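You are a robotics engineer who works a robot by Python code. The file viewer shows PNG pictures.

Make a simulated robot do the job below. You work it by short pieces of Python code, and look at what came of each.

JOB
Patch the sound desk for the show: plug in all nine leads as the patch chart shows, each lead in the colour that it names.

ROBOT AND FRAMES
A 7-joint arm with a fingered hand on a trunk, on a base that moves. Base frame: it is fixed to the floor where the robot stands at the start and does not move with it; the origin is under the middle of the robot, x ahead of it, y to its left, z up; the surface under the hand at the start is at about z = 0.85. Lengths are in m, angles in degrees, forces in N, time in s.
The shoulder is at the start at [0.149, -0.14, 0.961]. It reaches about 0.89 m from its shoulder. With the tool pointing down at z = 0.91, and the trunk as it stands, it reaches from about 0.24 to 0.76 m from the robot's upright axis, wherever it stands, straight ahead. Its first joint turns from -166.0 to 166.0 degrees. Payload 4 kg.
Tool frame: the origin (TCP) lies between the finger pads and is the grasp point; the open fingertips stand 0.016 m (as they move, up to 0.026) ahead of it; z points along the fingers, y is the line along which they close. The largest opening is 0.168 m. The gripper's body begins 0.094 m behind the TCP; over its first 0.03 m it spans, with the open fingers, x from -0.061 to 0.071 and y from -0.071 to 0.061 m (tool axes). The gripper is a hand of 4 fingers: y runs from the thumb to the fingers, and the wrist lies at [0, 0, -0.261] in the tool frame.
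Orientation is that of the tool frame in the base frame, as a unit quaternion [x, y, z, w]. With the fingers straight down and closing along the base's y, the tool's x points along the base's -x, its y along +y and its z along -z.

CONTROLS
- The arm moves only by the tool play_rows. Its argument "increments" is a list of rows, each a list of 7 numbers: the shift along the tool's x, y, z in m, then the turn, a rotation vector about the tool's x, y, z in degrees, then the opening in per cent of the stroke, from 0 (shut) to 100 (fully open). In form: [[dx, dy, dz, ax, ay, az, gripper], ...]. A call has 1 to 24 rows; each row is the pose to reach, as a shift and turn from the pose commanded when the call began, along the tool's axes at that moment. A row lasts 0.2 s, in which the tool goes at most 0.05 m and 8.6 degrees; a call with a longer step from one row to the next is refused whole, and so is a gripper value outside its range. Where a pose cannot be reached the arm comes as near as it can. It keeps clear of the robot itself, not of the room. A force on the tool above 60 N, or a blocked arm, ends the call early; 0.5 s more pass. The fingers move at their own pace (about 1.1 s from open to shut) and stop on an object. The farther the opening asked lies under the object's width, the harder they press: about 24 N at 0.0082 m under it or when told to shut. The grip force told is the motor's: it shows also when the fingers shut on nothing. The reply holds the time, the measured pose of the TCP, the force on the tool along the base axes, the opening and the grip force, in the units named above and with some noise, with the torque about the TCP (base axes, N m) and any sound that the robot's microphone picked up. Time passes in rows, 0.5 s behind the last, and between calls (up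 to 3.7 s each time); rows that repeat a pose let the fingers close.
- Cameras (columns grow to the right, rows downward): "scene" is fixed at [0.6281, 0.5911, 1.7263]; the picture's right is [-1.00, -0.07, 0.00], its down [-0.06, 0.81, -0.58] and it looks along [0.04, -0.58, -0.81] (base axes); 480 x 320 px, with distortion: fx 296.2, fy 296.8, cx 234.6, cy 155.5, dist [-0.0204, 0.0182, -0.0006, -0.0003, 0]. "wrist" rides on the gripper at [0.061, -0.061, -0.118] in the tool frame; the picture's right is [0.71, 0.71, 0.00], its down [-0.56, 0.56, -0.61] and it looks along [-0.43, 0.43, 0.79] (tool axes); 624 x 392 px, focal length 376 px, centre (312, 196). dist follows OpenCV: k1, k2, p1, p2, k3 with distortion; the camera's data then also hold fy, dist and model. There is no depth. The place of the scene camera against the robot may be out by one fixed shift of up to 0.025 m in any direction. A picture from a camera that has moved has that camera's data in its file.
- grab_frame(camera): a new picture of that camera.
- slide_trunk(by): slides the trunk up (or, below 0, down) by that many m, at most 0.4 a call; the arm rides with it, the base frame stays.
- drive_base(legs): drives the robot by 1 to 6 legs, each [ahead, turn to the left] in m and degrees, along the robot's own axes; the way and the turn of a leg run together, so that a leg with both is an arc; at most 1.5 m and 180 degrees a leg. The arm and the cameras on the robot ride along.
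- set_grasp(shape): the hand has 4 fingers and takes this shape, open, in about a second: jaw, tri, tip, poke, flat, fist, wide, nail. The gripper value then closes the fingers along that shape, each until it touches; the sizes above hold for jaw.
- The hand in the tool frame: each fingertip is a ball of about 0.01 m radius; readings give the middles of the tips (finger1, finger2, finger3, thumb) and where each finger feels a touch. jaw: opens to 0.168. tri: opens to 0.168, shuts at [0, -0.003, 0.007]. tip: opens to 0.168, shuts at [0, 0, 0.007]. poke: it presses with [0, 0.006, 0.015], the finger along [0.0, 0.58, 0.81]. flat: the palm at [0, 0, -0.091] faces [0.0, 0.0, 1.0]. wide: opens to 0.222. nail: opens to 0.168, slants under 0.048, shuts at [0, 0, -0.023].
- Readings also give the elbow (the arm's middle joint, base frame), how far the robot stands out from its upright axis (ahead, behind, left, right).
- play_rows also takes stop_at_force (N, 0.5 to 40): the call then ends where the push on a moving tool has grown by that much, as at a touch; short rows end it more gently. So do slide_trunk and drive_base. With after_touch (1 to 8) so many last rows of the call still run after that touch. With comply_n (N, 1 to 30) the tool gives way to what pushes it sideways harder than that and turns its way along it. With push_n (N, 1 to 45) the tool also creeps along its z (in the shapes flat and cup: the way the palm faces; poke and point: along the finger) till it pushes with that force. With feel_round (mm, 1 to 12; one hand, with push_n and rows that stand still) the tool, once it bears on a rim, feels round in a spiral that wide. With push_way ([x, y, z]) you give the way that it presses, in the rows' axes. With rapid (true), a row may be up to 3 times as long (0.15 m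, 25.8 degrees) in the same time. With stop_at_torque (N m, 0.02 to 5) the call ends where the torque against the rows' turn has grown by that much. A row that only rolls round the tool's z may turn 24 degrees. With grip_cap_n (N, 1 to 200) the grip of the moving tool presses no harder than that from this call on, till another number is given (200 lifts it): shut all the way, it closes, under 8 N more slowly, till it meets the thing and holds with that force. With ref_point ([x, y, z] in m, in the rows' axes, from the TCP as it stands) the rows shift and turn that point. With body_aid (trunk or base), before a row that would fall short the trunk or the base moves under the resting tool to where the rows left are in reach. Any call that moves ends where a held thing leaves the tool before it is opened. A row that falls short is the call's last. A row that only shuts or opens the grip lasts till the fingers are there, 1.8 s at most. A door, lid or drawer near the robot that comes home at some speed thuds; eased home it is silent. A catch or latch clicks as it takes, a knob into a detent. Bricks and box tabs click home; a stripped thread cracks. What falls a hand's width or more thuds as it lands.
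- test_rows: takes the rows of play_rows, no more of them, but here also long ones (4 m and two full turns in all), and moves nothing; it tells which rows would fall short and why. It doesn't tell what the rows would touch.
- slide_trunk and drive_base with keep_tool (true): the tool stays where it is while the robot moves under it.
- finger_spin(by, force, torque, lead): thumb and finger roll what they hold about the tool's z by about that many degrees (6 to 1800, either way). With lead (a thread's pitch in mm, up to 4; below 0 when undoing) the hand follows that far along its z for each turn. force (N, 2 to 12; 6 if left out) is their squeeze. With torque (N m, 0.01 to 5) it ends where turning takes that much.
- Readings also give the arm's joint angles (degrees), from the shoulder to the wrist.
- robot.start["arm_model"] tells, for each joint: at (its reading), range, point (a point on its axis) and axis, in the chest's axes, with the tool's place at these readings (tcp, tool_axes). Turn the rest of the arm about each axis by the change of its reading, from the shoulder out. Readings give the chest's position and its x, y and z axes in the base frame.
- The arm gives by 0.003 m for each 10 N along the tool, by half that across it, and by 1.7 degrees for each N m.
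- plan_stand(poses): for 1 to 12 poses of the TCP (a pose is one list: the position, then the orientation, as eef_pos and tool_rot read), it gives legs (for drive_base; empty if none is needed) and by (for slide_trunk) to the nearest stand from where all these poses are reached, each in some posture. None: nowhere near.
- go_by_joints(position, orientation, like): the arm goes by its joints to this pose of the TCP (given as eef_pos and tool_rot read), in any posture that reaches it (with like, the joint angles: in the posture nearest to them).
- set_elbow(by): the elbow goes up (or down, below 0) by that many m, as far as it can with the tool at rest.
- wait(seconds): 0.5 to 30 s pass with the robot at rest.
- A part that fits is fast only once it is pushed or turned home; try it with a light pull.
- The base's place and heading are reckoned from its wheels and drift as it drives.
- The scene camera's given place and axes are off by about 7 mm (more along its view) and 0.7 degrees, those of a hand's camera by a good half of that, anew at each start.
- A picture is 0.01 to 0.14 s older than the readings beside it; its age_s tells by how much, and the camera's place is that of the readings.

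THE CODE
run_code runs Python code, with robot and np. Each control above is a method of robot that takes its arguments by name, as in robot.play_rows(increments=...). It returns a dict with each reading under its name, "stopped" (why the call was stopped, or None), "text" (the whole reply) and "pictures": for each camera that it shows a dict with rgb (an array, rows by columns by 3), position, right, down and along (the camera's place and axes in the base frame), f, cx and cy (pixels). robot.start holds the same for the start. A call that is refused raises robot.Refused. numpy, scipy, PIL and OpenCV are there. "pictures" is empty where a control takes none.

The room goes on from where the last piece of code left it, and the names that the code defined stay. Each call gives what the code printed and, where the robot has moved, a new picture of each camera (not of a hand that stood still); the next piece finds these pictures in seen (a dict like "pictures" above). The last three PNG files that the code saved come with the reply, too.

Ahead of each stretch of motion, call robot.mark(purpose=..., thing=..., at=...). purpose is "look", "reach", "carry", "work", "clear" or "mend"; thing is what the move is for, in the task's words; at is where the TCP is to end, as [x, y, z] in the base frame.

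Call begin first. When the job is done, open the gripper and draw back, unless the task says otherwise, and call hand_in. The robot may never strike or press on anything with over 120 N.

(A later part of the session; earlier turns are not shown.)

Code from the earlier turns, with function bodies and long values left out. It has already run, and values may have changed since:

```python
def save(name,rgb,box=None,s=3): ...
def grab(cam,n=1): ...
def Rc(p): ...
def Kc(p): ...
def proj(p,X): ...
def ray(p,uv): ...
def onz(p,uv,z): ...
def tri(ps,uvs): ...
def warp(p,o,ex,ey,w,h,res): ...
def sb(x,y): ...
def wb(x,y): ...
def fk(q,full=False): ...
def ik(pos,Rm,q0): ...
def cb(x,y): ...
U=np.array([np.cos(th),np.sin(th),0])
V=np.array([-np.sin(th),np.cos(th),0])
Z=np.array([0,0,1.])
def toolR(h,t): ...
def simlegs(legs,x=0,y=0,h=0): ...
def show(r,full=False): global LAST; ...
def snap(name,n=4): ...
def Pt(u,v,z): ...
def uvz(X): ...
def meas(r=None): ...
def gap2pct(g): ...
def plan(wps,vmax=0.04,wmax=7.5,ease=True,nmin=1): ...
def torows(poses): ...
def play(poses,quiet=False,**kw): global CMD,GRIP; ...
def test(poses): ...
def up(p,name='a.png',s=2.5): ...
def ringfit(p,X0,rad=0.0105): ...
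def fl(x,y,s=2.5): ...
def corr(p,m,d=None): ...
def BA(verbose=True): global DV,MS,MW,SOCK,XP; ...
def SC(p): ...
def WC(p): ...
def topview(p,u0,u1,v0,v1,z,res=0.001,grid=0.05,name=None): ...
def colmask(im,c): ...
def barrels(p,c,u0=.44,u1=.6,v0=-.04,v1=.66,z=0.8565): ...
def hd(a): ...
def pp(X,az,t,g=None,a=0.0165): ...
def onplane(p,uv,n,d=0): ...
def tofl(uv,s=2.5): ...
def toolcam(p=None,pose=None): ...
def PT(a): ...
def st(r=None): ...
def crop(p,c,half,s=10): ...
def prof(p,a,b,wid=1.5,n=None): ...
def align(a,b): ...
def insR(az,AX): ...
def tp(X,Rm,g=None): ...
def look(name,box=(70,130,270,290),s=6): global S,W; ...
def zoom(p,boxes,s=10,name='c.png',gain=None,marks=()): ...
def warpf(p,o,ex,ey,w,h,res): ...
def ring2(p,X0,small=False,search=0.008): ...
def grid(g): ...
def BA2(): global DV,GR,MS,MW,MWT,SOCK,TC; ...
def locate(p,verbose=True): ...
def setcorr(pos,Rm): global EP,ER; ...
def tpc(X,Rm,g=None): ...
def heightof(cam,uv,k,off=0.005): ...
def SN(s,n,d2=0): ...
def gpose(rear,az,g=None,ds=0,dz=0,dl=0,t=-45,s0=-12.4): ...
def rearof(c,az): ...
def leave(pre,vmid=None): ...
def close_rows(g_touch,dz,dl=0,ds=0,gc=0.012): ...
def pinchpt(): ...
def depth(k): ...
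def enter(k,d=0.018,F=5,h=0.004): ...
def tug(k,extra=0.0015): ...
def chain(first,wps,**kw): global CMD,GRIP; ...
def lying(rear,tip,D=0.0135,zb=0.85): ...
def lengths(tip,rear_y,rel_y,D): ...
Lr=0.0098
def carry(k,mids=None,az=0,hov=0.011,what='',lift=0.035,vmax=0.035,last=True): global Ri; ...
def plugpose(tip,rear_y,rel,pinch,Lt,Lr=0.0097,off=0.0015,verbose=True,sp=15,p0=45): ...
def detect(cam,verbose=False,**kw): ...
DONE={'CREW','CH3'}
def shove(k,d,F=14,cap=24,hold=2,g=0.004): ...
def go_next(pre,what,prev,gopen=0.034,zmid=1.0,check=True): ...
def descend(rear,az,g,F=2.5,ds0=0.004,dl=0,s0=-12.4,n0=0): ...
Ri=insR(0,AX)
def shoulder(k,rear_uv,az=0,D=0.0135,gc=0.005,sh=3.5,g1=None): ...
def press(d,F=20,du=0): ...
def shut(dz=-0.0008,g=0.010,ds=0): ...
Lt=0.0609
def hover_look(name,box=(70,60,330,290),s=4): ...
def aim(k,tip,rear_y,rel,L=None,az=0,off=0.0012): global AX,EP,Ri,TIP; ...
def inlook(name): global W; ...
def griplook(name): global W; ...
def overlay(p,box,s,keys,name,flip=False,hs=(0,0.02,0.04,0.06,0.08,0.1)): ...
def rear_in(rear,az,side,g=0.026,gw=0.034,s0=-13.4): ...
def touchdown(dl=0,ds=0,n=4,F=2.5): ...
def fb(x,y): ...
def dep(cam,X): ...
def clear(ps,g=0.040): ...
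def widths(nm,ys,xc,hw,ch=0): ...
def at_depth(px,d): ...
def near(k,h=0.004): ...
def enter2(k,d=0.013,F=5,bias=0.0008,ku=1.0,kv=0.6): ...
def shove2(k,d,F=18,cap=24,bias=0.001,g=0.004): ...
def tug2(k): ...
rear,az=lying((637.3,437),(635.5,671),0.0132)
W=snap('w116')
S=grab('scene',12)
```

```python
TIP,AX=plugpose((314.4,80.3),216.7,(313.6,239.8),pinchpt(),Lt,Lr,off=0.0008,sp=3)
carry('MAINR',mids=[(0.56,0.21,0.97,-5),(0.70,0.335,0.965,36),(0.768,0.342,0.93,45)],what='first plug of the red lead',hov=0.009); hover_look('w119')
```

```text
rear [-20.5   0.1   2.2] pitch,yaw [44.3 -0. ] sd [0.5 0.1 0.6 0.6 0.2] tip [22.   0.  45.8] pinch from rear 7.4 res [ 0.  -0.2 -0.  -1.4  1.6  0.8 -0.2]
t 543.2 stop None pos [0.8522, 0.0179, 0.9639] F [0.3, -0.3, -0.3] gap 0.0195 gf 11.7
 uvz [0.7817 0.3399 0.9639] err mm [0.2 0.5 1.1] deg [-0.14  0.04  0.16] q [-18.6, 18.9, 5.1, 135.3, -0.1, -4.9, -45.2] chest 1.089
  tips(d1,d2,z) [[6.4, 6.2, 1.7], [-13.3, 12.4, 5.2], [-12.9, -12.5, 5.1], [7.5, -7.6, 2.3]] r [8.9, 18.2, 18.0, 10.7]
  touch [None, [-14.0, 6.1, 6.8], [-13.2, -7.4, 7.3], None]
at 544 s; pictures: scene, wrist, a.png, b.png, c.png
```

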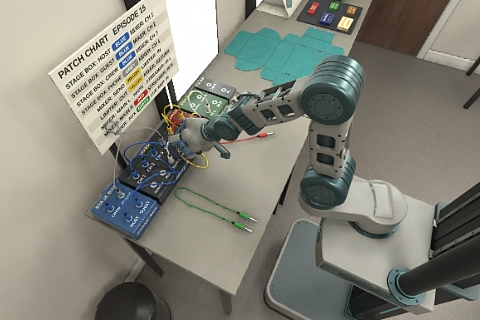

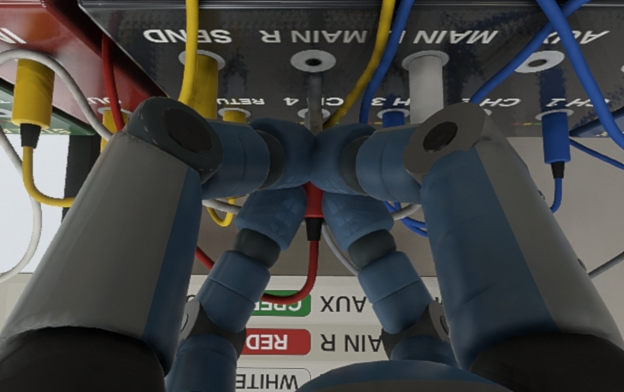

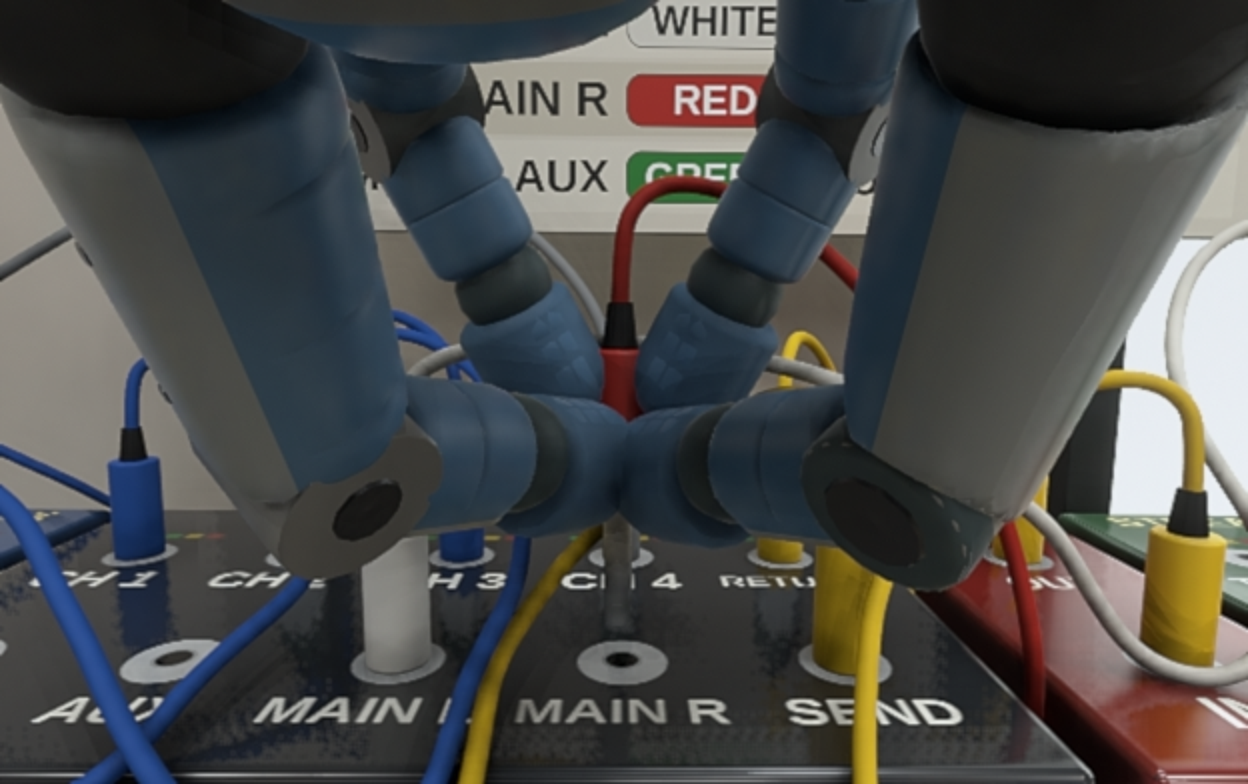

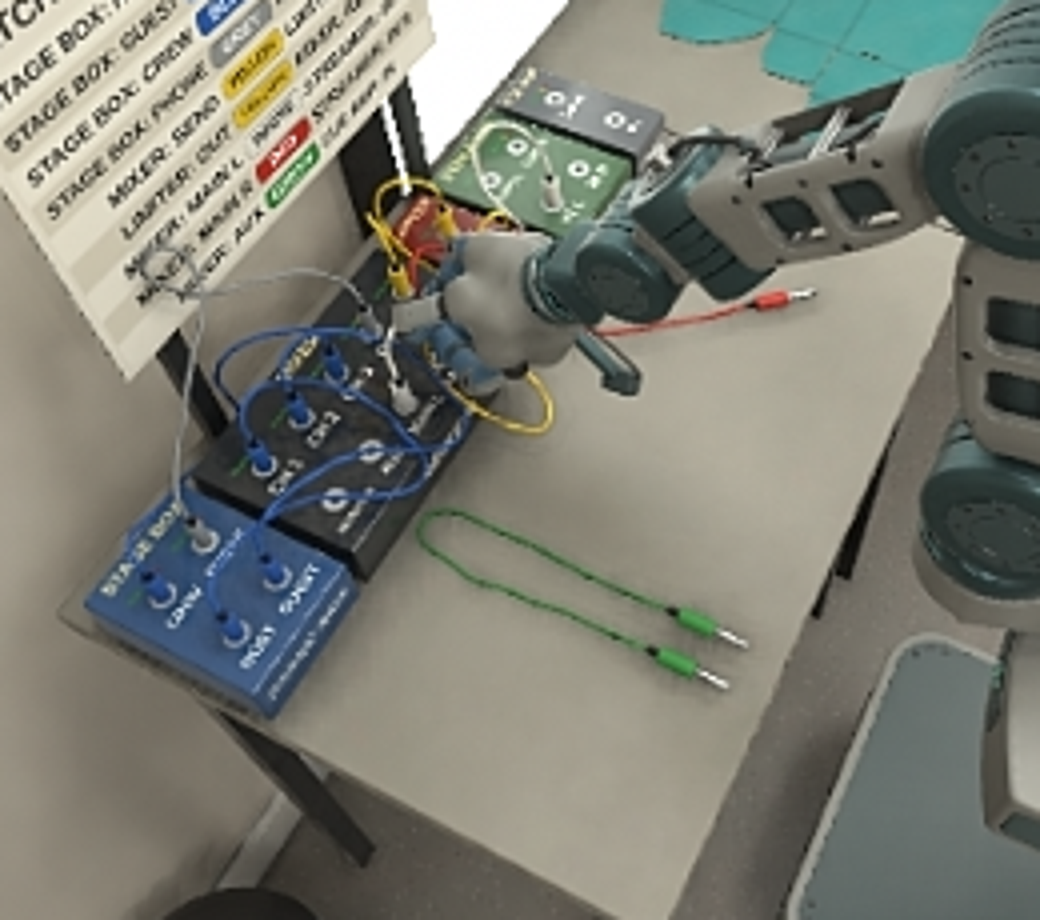

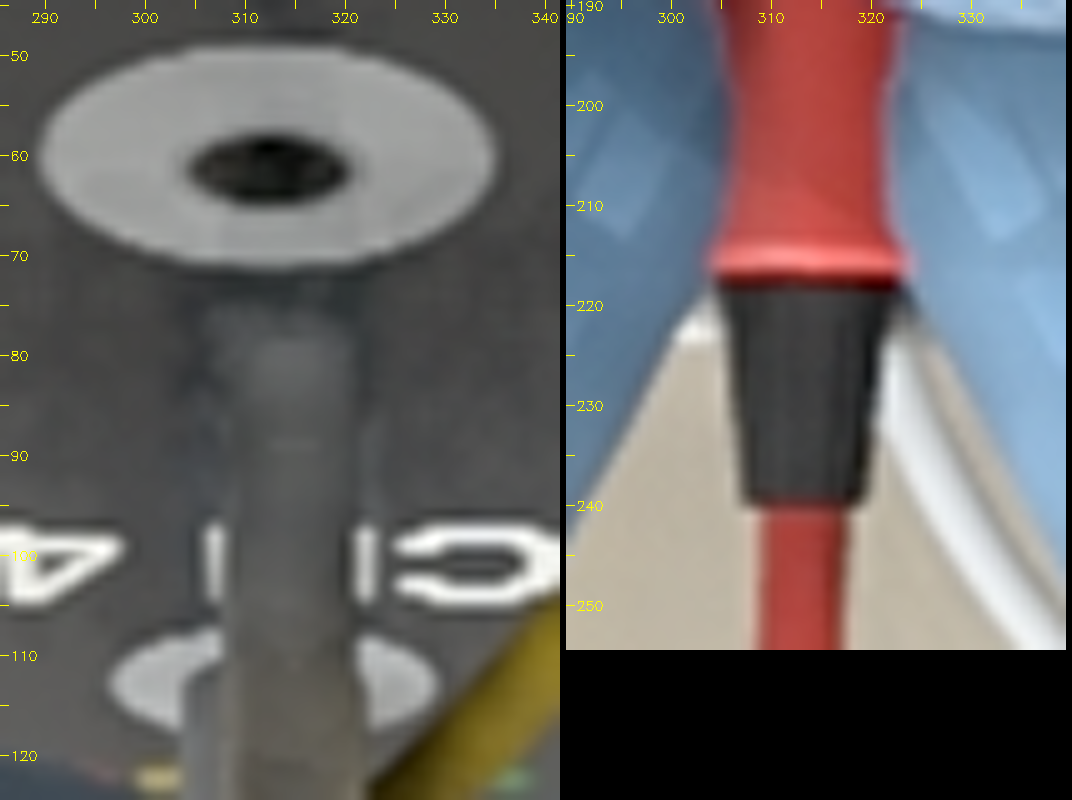

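```python
K=SOCK['MAINR']
robot.mark(purpose='mend',thing='free the yellow cable from the red plug above MIXER MAIN R',at=(K+0.009*Z-Ri@TIP).round(3).tolist())
ps=plan([tp(K-0.026*U+0.022*Z,Ri),tp(K-0.028*U+0.040*Z+0.004*V,Ri),tp(K-0.004*U+0.042*Z+0.004*V,Ri),tp(K+0.026*Z+0.001*V,Ri),tp(K+0.009*Z,Ri)],vmax=0.014)
play(ps); st(); hover_look('w120')
```

```text
t 546.3 stop None pos [0.8519, 0.0185, 0.9614] F [-1.5, 0.0, 0.1] gap 0.0195 gf 11.9
 uvz [0.7812 0.3404 0.9614] err mm [-0.3  1.  -1.4] deg [-0.14  0.04  0.16] q [-18.3, 18.2, 5.3, 135.1, 0.2, -4.9, -44.9] chest 1.089
  tips(d1,d2,z) [[6.4, 6.2, 1.7], [-13.3, 12.4, 5.2], [-12.9, -12.5, 5.1], [7.5, -7.6, 2.3]] r [8.9, 18.2, 18.0, 10.7]
  touch [None, [-13.4, 6.0, 7.0], [-13.5, -7.1, 6.3], None]
at 547 s; pictures: scene, wrist, a.png, b.png, c.png
```

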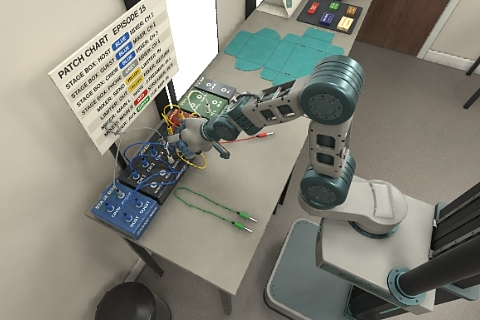

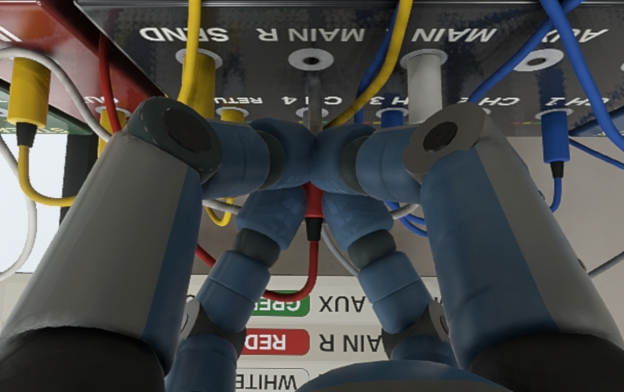

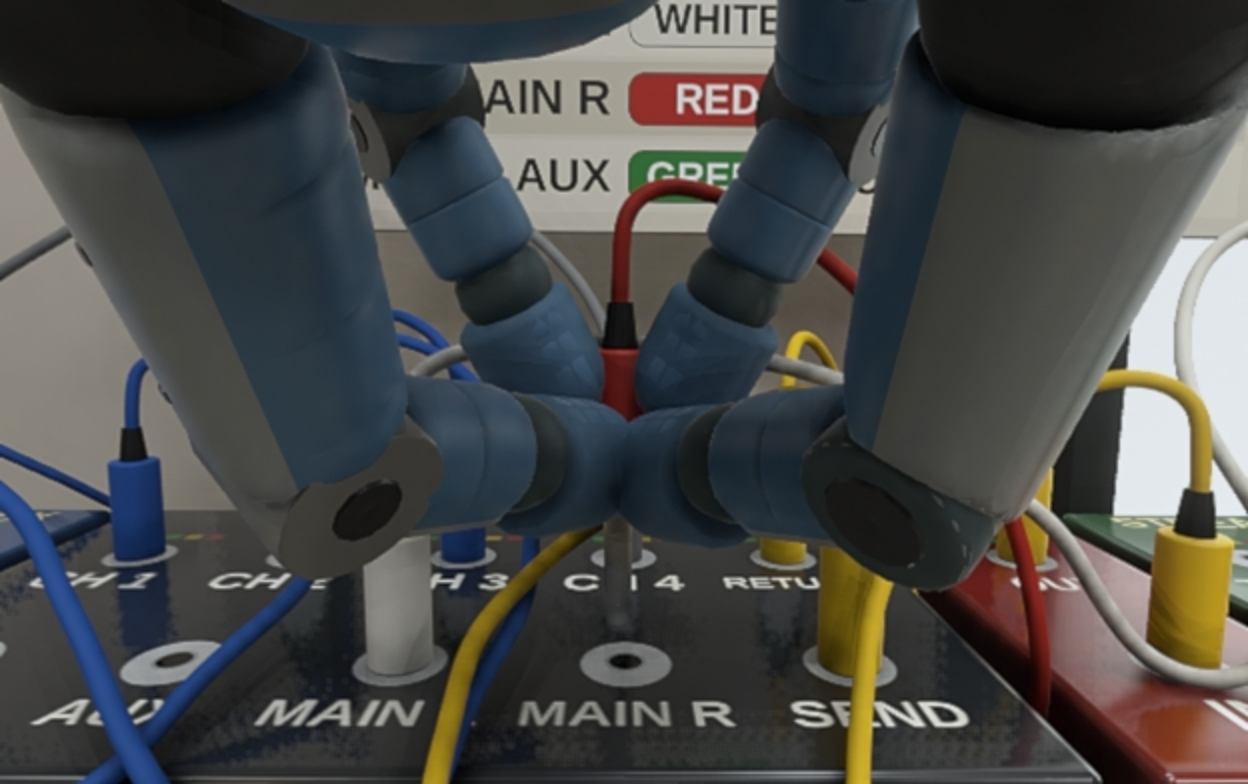

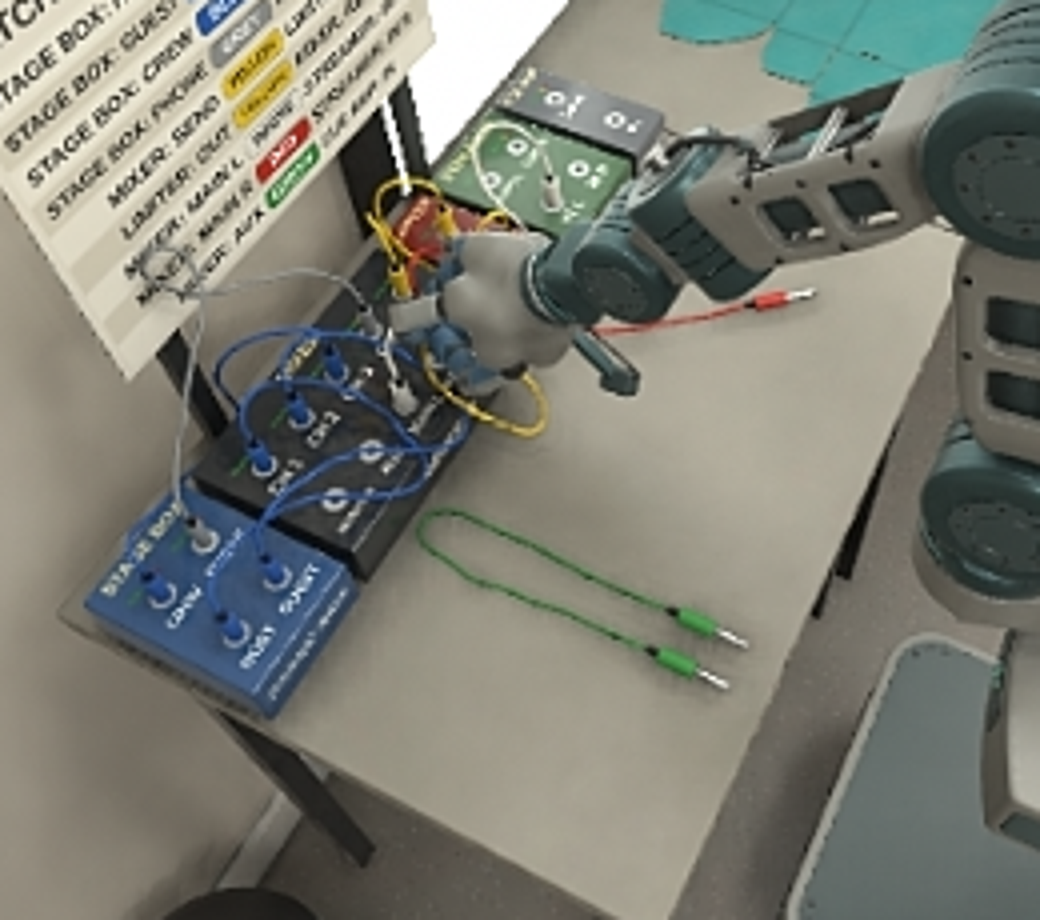

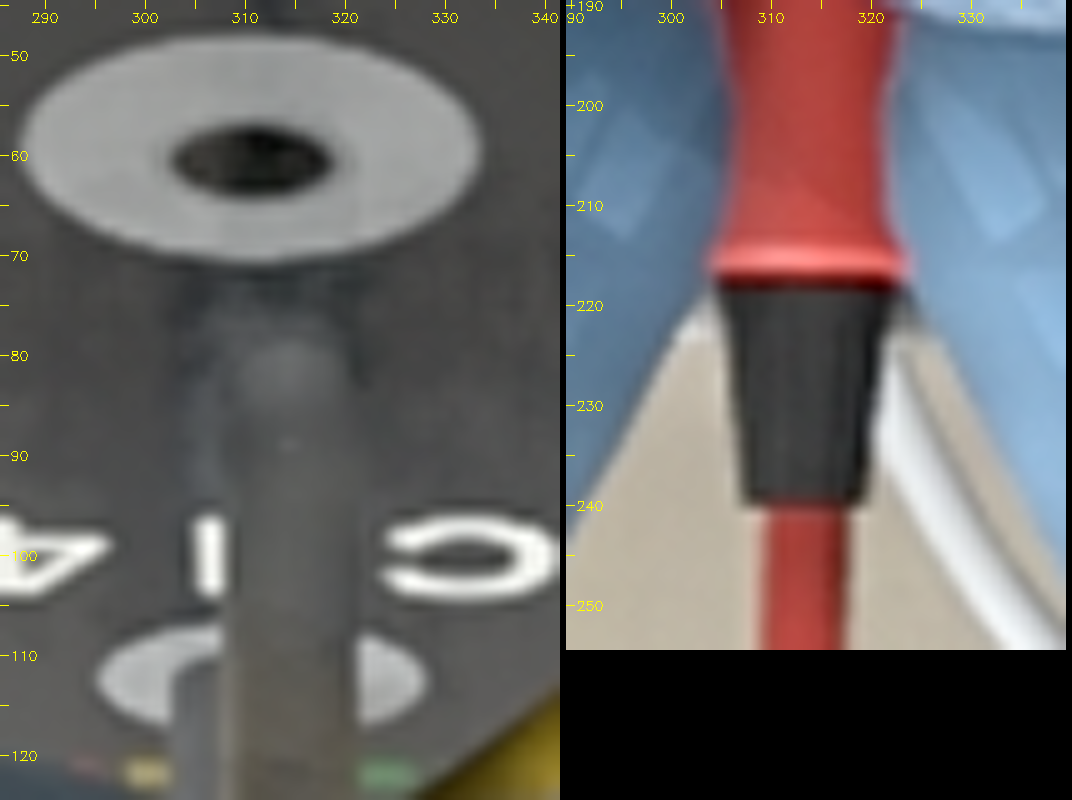

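```python
sc=SC(S)
pts=[(552,335),(537,303),(528,345),(535,400),(550,455),(575,515),(610,572),(670,642),(720,680),(755,690)]
for p_ in pts:
    px=(130+(p_[0]+.5)/10-.5,100+(p_[1]+.5)/10-.5)
    print(p_,[tuple((uvz(onz(sc,[px],0.9056+h)[0])[:2]*1e3).round().astype(int).tolist()) for h in (-0.05,-0.025,0,0.02,0.04,0.055,0.07)])
pos,Rm,cam=locate(W)
# present course: widths give depth
for p_ in [(585,541),(520,585),(470,655),(440,760)]:
    px=fl(*p_,s=2); r=ray(cam,[px])[0]
    print(p_,[tuple((uvz(cam['position']+r*d/(r@cam['along']))*1e3-[0,0,905.6]).round().astype(int).tolist()) for d in (0.12,0.135,0.15,0.165)])
```

```text
(552, 335) [(847, 239), (833, 255), (819, 270), (808, 282), (796, 295), (788, 304), (780, 314)]
(537, 303) [(860, 228), (846, 244), (831, 260), (820, 273), (808, 286), (800, 295), (791, 304)]
(528, 345) [(852, 247), (838, 262), (824, 278), (812, 290), (801, 302), (793, 311), (784, 320)]
(535, 400) [(836, 268), (822, 283), (808, 297), (798, 309), (787, 321), (778, 330), (770, 338)]
(550, 455) [(817, 287), (804, 301), (791, 315), (780, 326), (770, 338), (762, 346), (754, 355)]
(575, 515) [(795, 306), (782, 319), (770, 333), (760, 344), (750, 354), (742, 362), (735, 371)]
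(610, 572) [(771, 321), (759, 334), (747, 347), (738, 358), (728, 368), (721, 376), (714, 384)]
(670, 642) [(736, 337), (726, 349), (715, 362), (706, 372), (698, 382), (691, 390), (685, 398)]
(720, 680) [(713, 342), (703, 355), (693, 367), (685, 377), (676, 387), (670, 395), (664, 402)]
(755, 690) [(700, 340), (690, 353), (681, 366), (673, 376), (665, 386), (659, 393), (653, 401)]
 seen ['MAINR'] d [ 0.14 -0.58  0.71 -0.03 -0.03 -0.02] res 0.0 true-CMD mm [0.3 1.9 0.3] deg [-0.18 -0.02  0.04]
(585, 541) [(755, 346, 43), (769, 347, 38), (784, 348, 33), (798, 349, 28)]
(520, 585) [(754, 357, 36), (768, 359, 30), (783, 361, 24), (797, 363, 18)]
(470, 655) [(752, 365, 24), (767, 368, 17), (781, 371, 10), (795, 374, 3)]
(440, 760) [(750, 369, 8), (764, 373, -1), (778, 376, -11), (792, 380, -20)]
at 547 s; pictures: none, as the robot has not moved
```

```python
ps=plan([tp(K-0.030*U+0.012*Z-0.002*V,Ri),tp(K-0.054*U+0.010*Z-0.006*V,Ri)],vmax=0.016)
play(ps); st(); look('w121',(130,100,230,200),9)
```

```text
t 550.8 stop None pos [0.7999, 0.0343, 0.9643] F [-0.7, -0.6, -0.6] gap 0.0195 gf 11.5
 uvz [0.7271 0.3353 0.9643] err mm [-0.4  1.8  0.5] deg [-0.14  0.04  0.16] q [-20.8, 24.5, -4.9, 146.9, -2.5, -6.4, -47.9] chest 1.0893
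  tips(d1,d2,z) [[6.4, 6.2, 1.7], [-13.3, 12.4, 5.2], [-12.9, -12.5, 5.1], [7.5, -7.6, 2.3]] r [8.9, 18.2, 18.0, 10.7]
  touch [None, [-14.0, 6.4, 6.9], [-13.9, -6.2, 6.9], None]
at 552 s; pictures: scene, wrist, a.png, b.png
```

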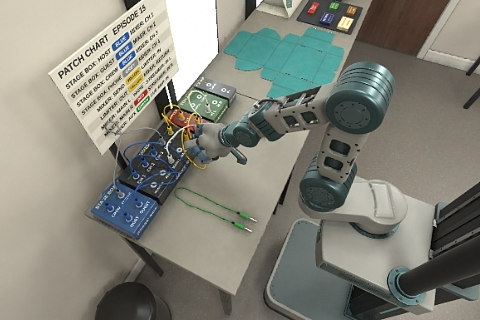

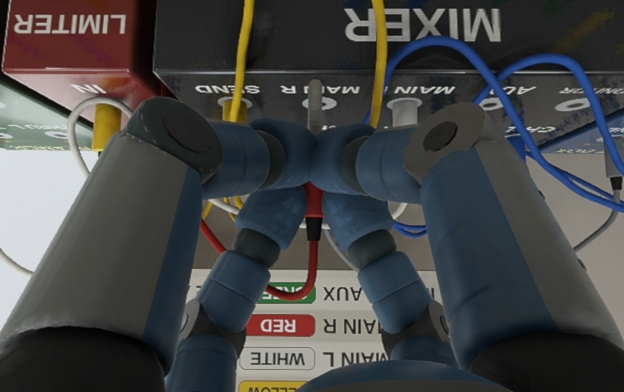

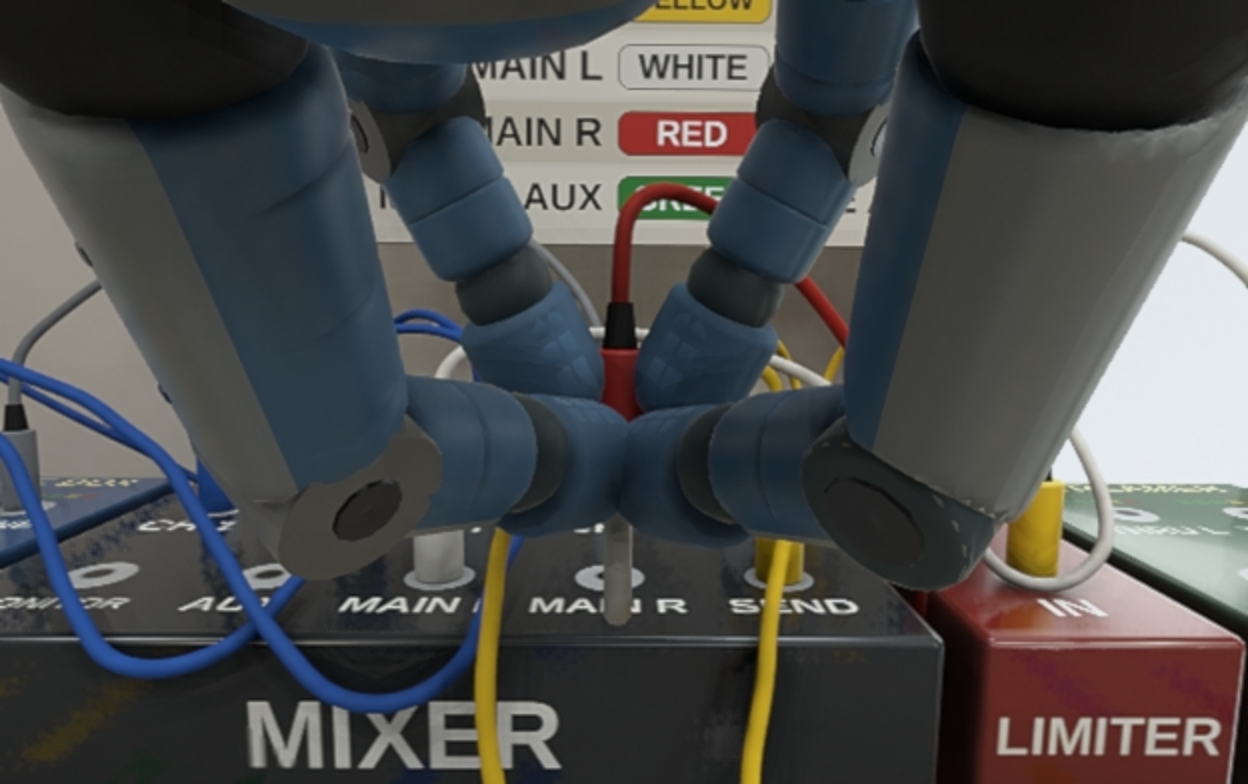

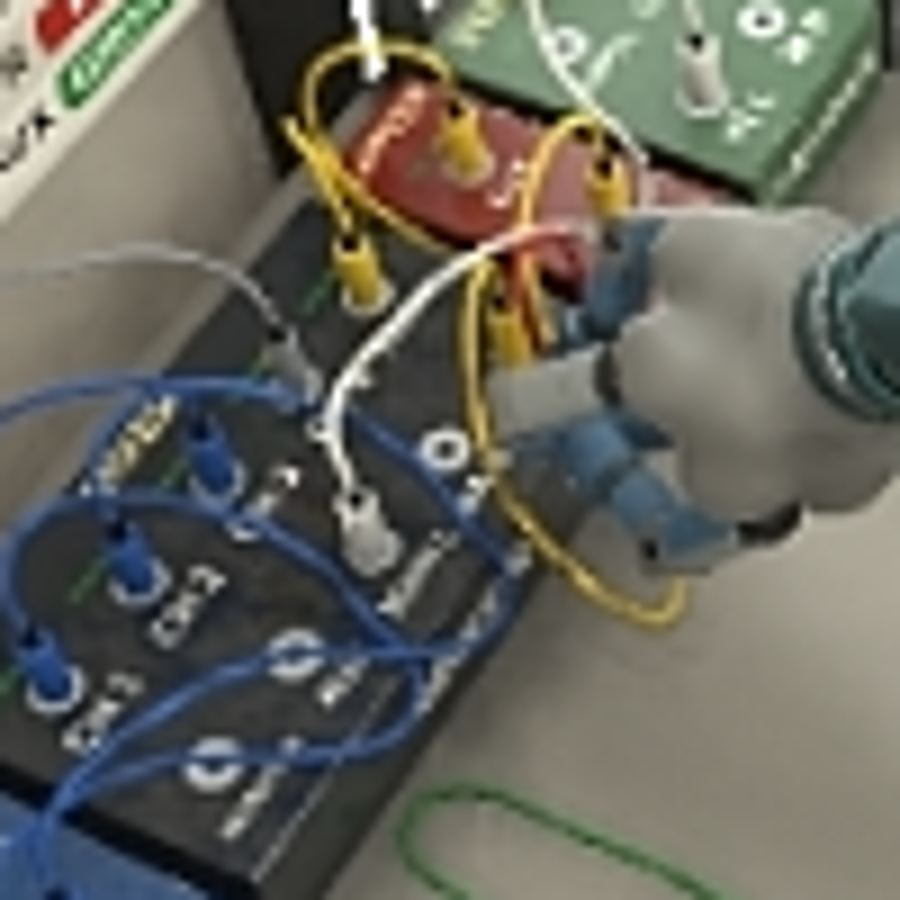

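```python
robot.mark(purpose='carry',thing='first plug of the red lead to MIXER MAIN R',at=(K+0.006*Z-Ri@TIP).round(3).tolist())
ps=plan([tp(K-0.035*U+0.006*Z-0.004*V,Ri),tp(K+0.006*Z-0.001*V,Ri)],vmax=0.014)
play(ps); st(); hover_look('w122')
```

```text
t 553.2 stop None pos [0.8518, 0.0177, 0.9601] F [0.5, -0.2, 0.4] gap 0.0193 gf 12.1
 uvz [0.7814 0.3396 0.9601] err mm [-0.1  1.2  0.3] deg [-0.14  0.04  0.16] q [-20.5, 22.0, 6.1, 135.0, -0.9, -5.5, -46.1] chest 1.0893
  tips(d1,d2,z) [[6.4, 6.2, 1.7], [-13.3, 12.4, 5.2], [-12.9, -12.5, 5.1], [7.5, -7.6, 2.3]] r [8.9, 18.2, 18.0, 10.7]
  touch [None, [-14.3, 6.8, 7.1], [-13.8, -6.2, 6.8], None]
at 554 s; pictures: scene, wrist, a.png, b.png, c.png
```

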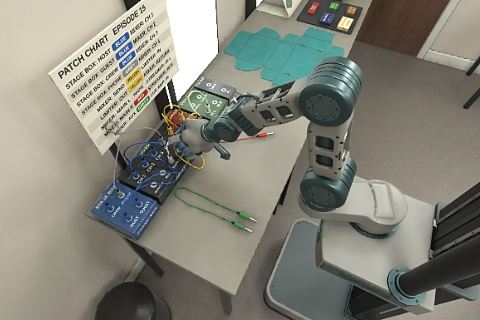

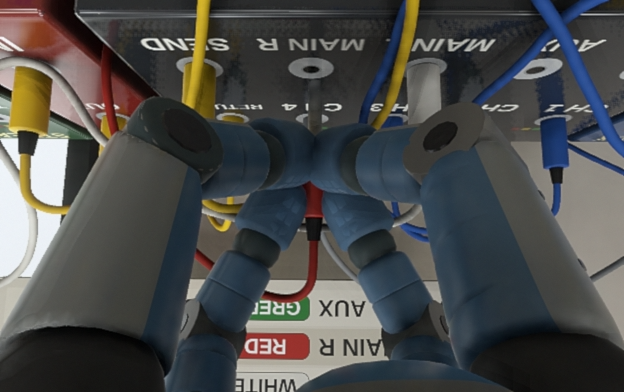

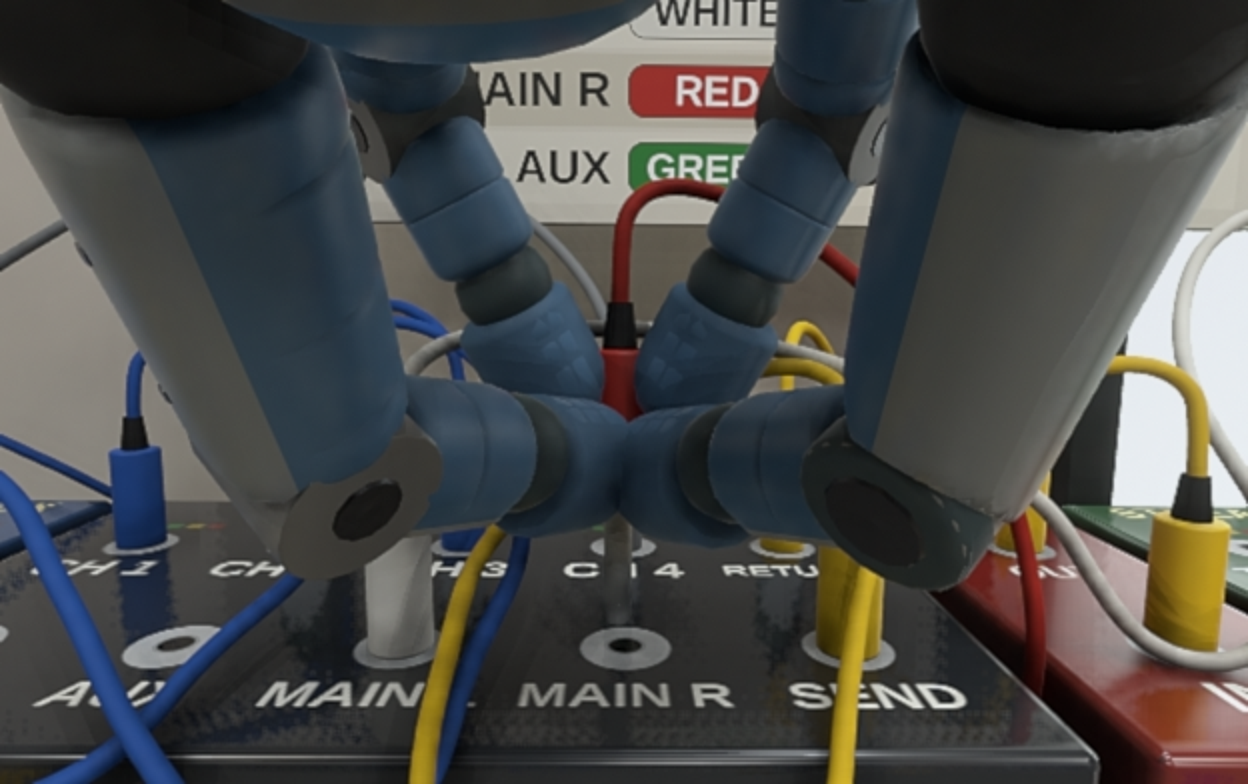

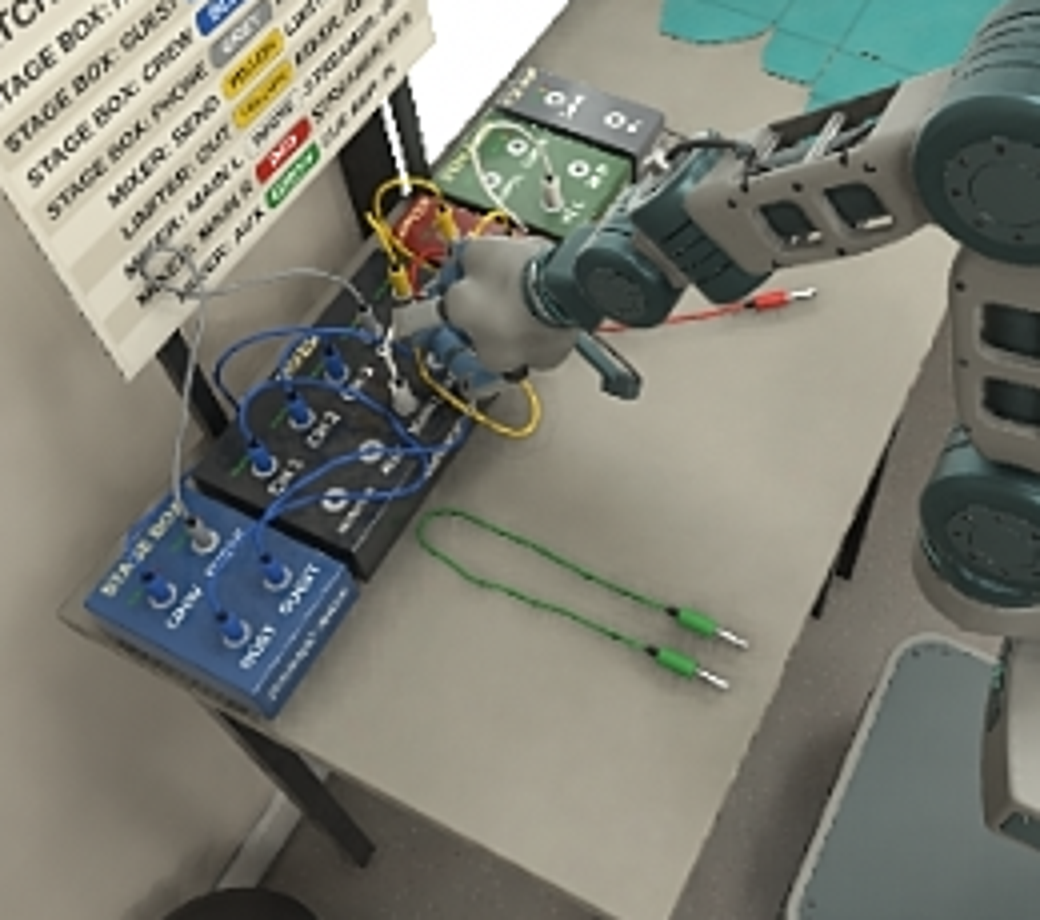

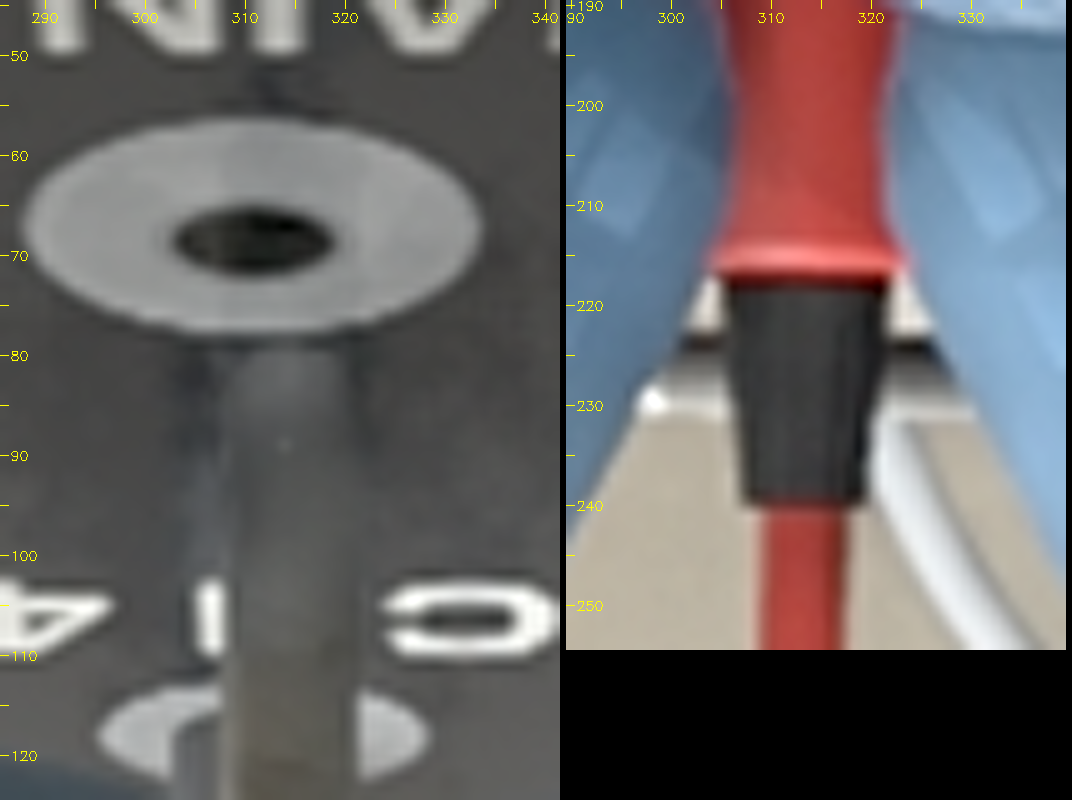

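```python
TIP,AX=plugpose((314,79.3),217,(313.3,239.8),pinchpt(),Lt,Lr,off=0.0008,sp=3)
pos,Rm,cam=locate(W); print('tip-socket',(uvz(pos+Rm@TIP-SOCK['MAINR'])*1e3).round(1),'axis',uvz(Rm@AX))
enter2('MAINR',bias=0.0004); inlook('w123')
```

```text
rear [-20.6  -0.    2.4] pitch,yaw [45.4 -0.1] sd [0.5 0.1 0.6 0.6 0.2] tip [22.8 -0.1 45.1] pinch from rear 7.9 res [ 0.  -0.2 -0.  -1.5  1.7  0.8  0.1]
 seen ['MAINR'] d [ 0.03 -0.16  0.18 -0.01 -0.01 -0.01] res 0.0 true-CMD mm [-1.3  2.8  0.4] deg [-0.21 -0.03  0.14]
tip-socket [-2.2  1.5  6.4] axis [-0.0173 -0.0041 -0.9998]
t 555.7 stop None pos [0.8535, 0.0155, 0.9426] F [-1.0, 1.2, 4.3] gap 0.0197 gf 11.6
 uvz [0.7838 0.3382 0.9426] err mm [-0.3  0.7  2.2] deg [-0.29 -0.19  0.17] q [-20.2, 21.8, 9.7, 135.3, -1.0, -9.6, -46.3] chest 1.0894
  tips(d1,d2,z) [[6.4, 6.2, 1.7], [-13.3, 12.4, 5.2], [-12.9, -12.5, 5.1], [7.5, -7.6, 2.3]] r [8.9, 18.2, 18.0, 10.7]
  touch [None, [-13.4, 6.2, 7.0], [-13.8, -6.4, 6.6], None]
depth 11.1
at 556 s; pictures: scene, wrist, c.png
```

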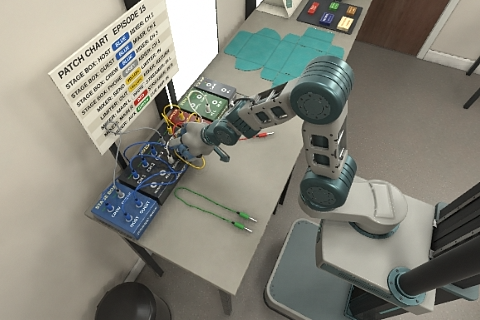

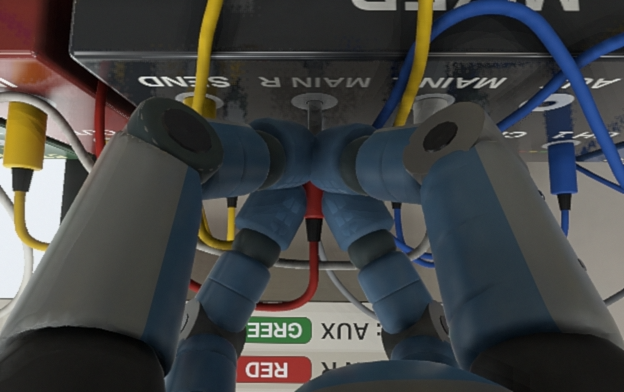

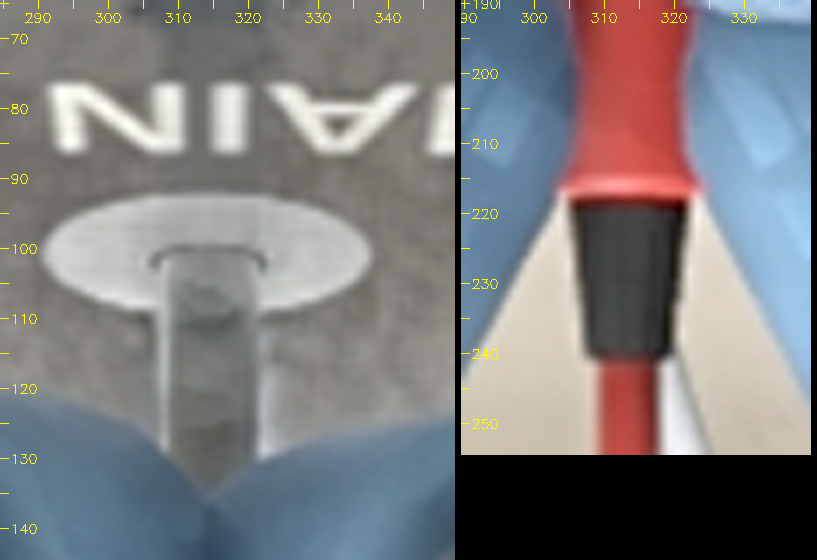

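```python
shove2('MAINR',0.026,bias=0.0)
```

```text
t 560.2 stop None pos [0.8532, 0.017, 0.9221] F [-3.7, 1.2, 13.9] gap 0.0187 gf 24.0
 uvz [0.7829 0.3395 0.9221] err mm [-1.1  2.   7.7] deg [-0.62 -0.8  -0.  ] q [-20.1, 21.6, 13.9, 136.5, -0.8, -15.6, -46.3] chest 1.0899
  tips(d1,d2,z) [[5.0, 4.6, 0.9], [-11.2, 11.2, 4.5], [-12.0, -11.4, 3.0], [7.4, -7.1, 2.3]] r [6.8, 15.9, 16.5, 10.2]
  touch [None, [-12.4, 5.3, 7.7], [-14.4, -6.5, 6.1], None]
   heard snap
depth 31.5
at 560 s; pictures: scene, wrist
```

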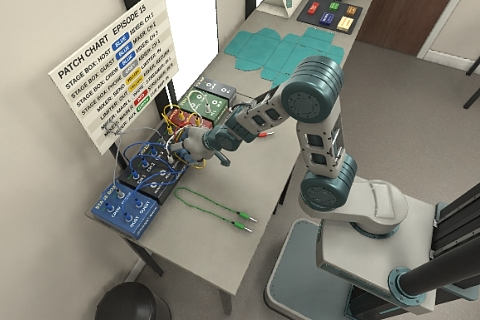

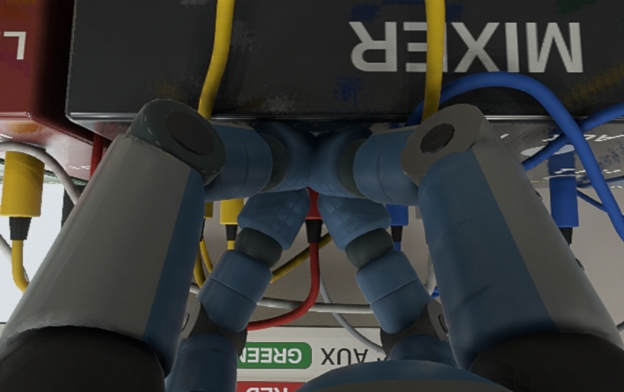

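```python
tug('MAINR',0.004)
if LAST['wrist_force'][2]>-1.5 and LAST['stopped']: tug2('MAINR')
ok=LAST['wrist_force'][2]<-1.5 and depth('MAINR')>28
print(ok)
S=grab('scene',8); b=barrels(SC(S),'red',u1=.66); print(b)
topview(SC(S),0.45,0.78,-0.05,0.35,.857,0.0005,0.05,name='a.png')
if ok: DONE.add('MAINR')
```

```text
t 561.0 stop None pos [0.8509, 0.0176, 0.923] F [-4.0, 0.2, -5.9] gap 0.0187 gf 24.0
 uvz [0.7806 0.3392 0.923 ] err mm [-3.5  1.6 -2.8] deg [ 0.04  0.38 -0.04] q [-20.1, 21.5, 12.9, 136.0, -0.7, -12.9, -46.1] chest 1.0902
  tips(d1,d2,z) [[5.0, 4.6, 0.9], [-10.5, 11.5, 3.7], [-10.3, -11.0, 3.7], [6.7, -7.7, 1.8]] r [6.8, 15.6, 15.1, 10.2]
  touch [None, [-12.7, 5.5, 8.6], [-14.0, -6.6, 9.4], None]
depth 30.9
True
[([0.5847, 0.1166], 44.1, [30.6, 16.5])]
at 561 s; pictures: scene, wrist, a.png
```

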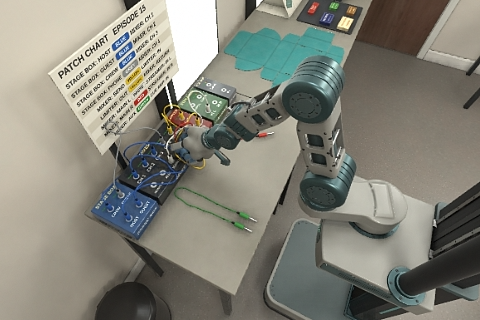

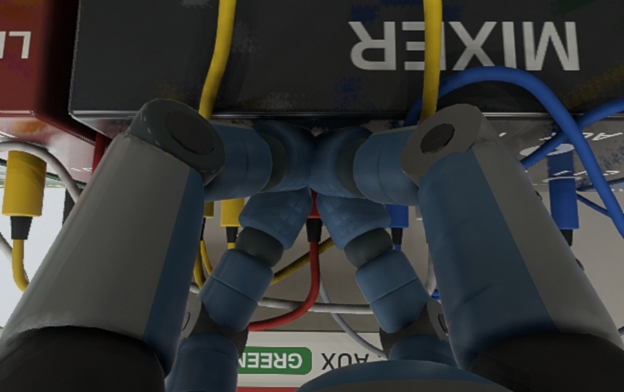

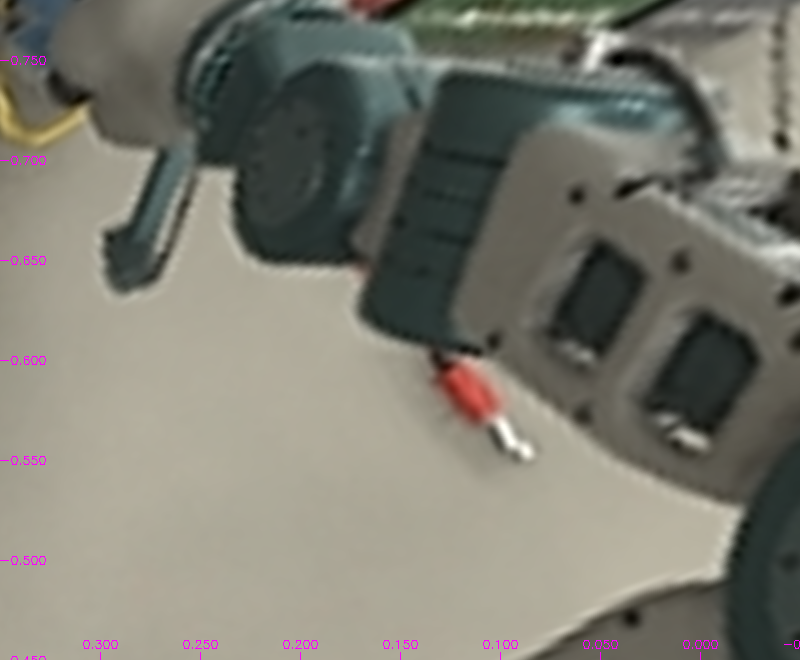

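```python
pre=gpose(rearof((0.585,0.1166),42),42,0.0248,ds=0.008,dz=0.016)
if go_next(pre,'second plug of the red lead','MIXER MAIN R'): look('w124',(70,60,330,290),4)
```

```text
t 569.3 stop None pos [0.5971, -0.1107, 0.8911] F [-0.5, -0.4, -0.1] gap 0.0242 gf 0.1
 uvz [0.5944 0.1242 0.8911] err mm [ 1.4  0.3 -2.5] deg [-0.01  0.1   0.01] q [4.3, -10.1, 45.0, 97.5, 63.0, 62.1, -132.2] chest 1.0906
  tips(d1,d2,z) [[15.7, 15.7, 7.1], [-15.0, 16.0, 7.6], [-15.7, -15.1, 6.5], [15.8, -15.5, 7.0]] r [22.2, 21.9, 21.8, 22.1]
at 569 s; pictures: scene, wrist, a.png, b.png
```

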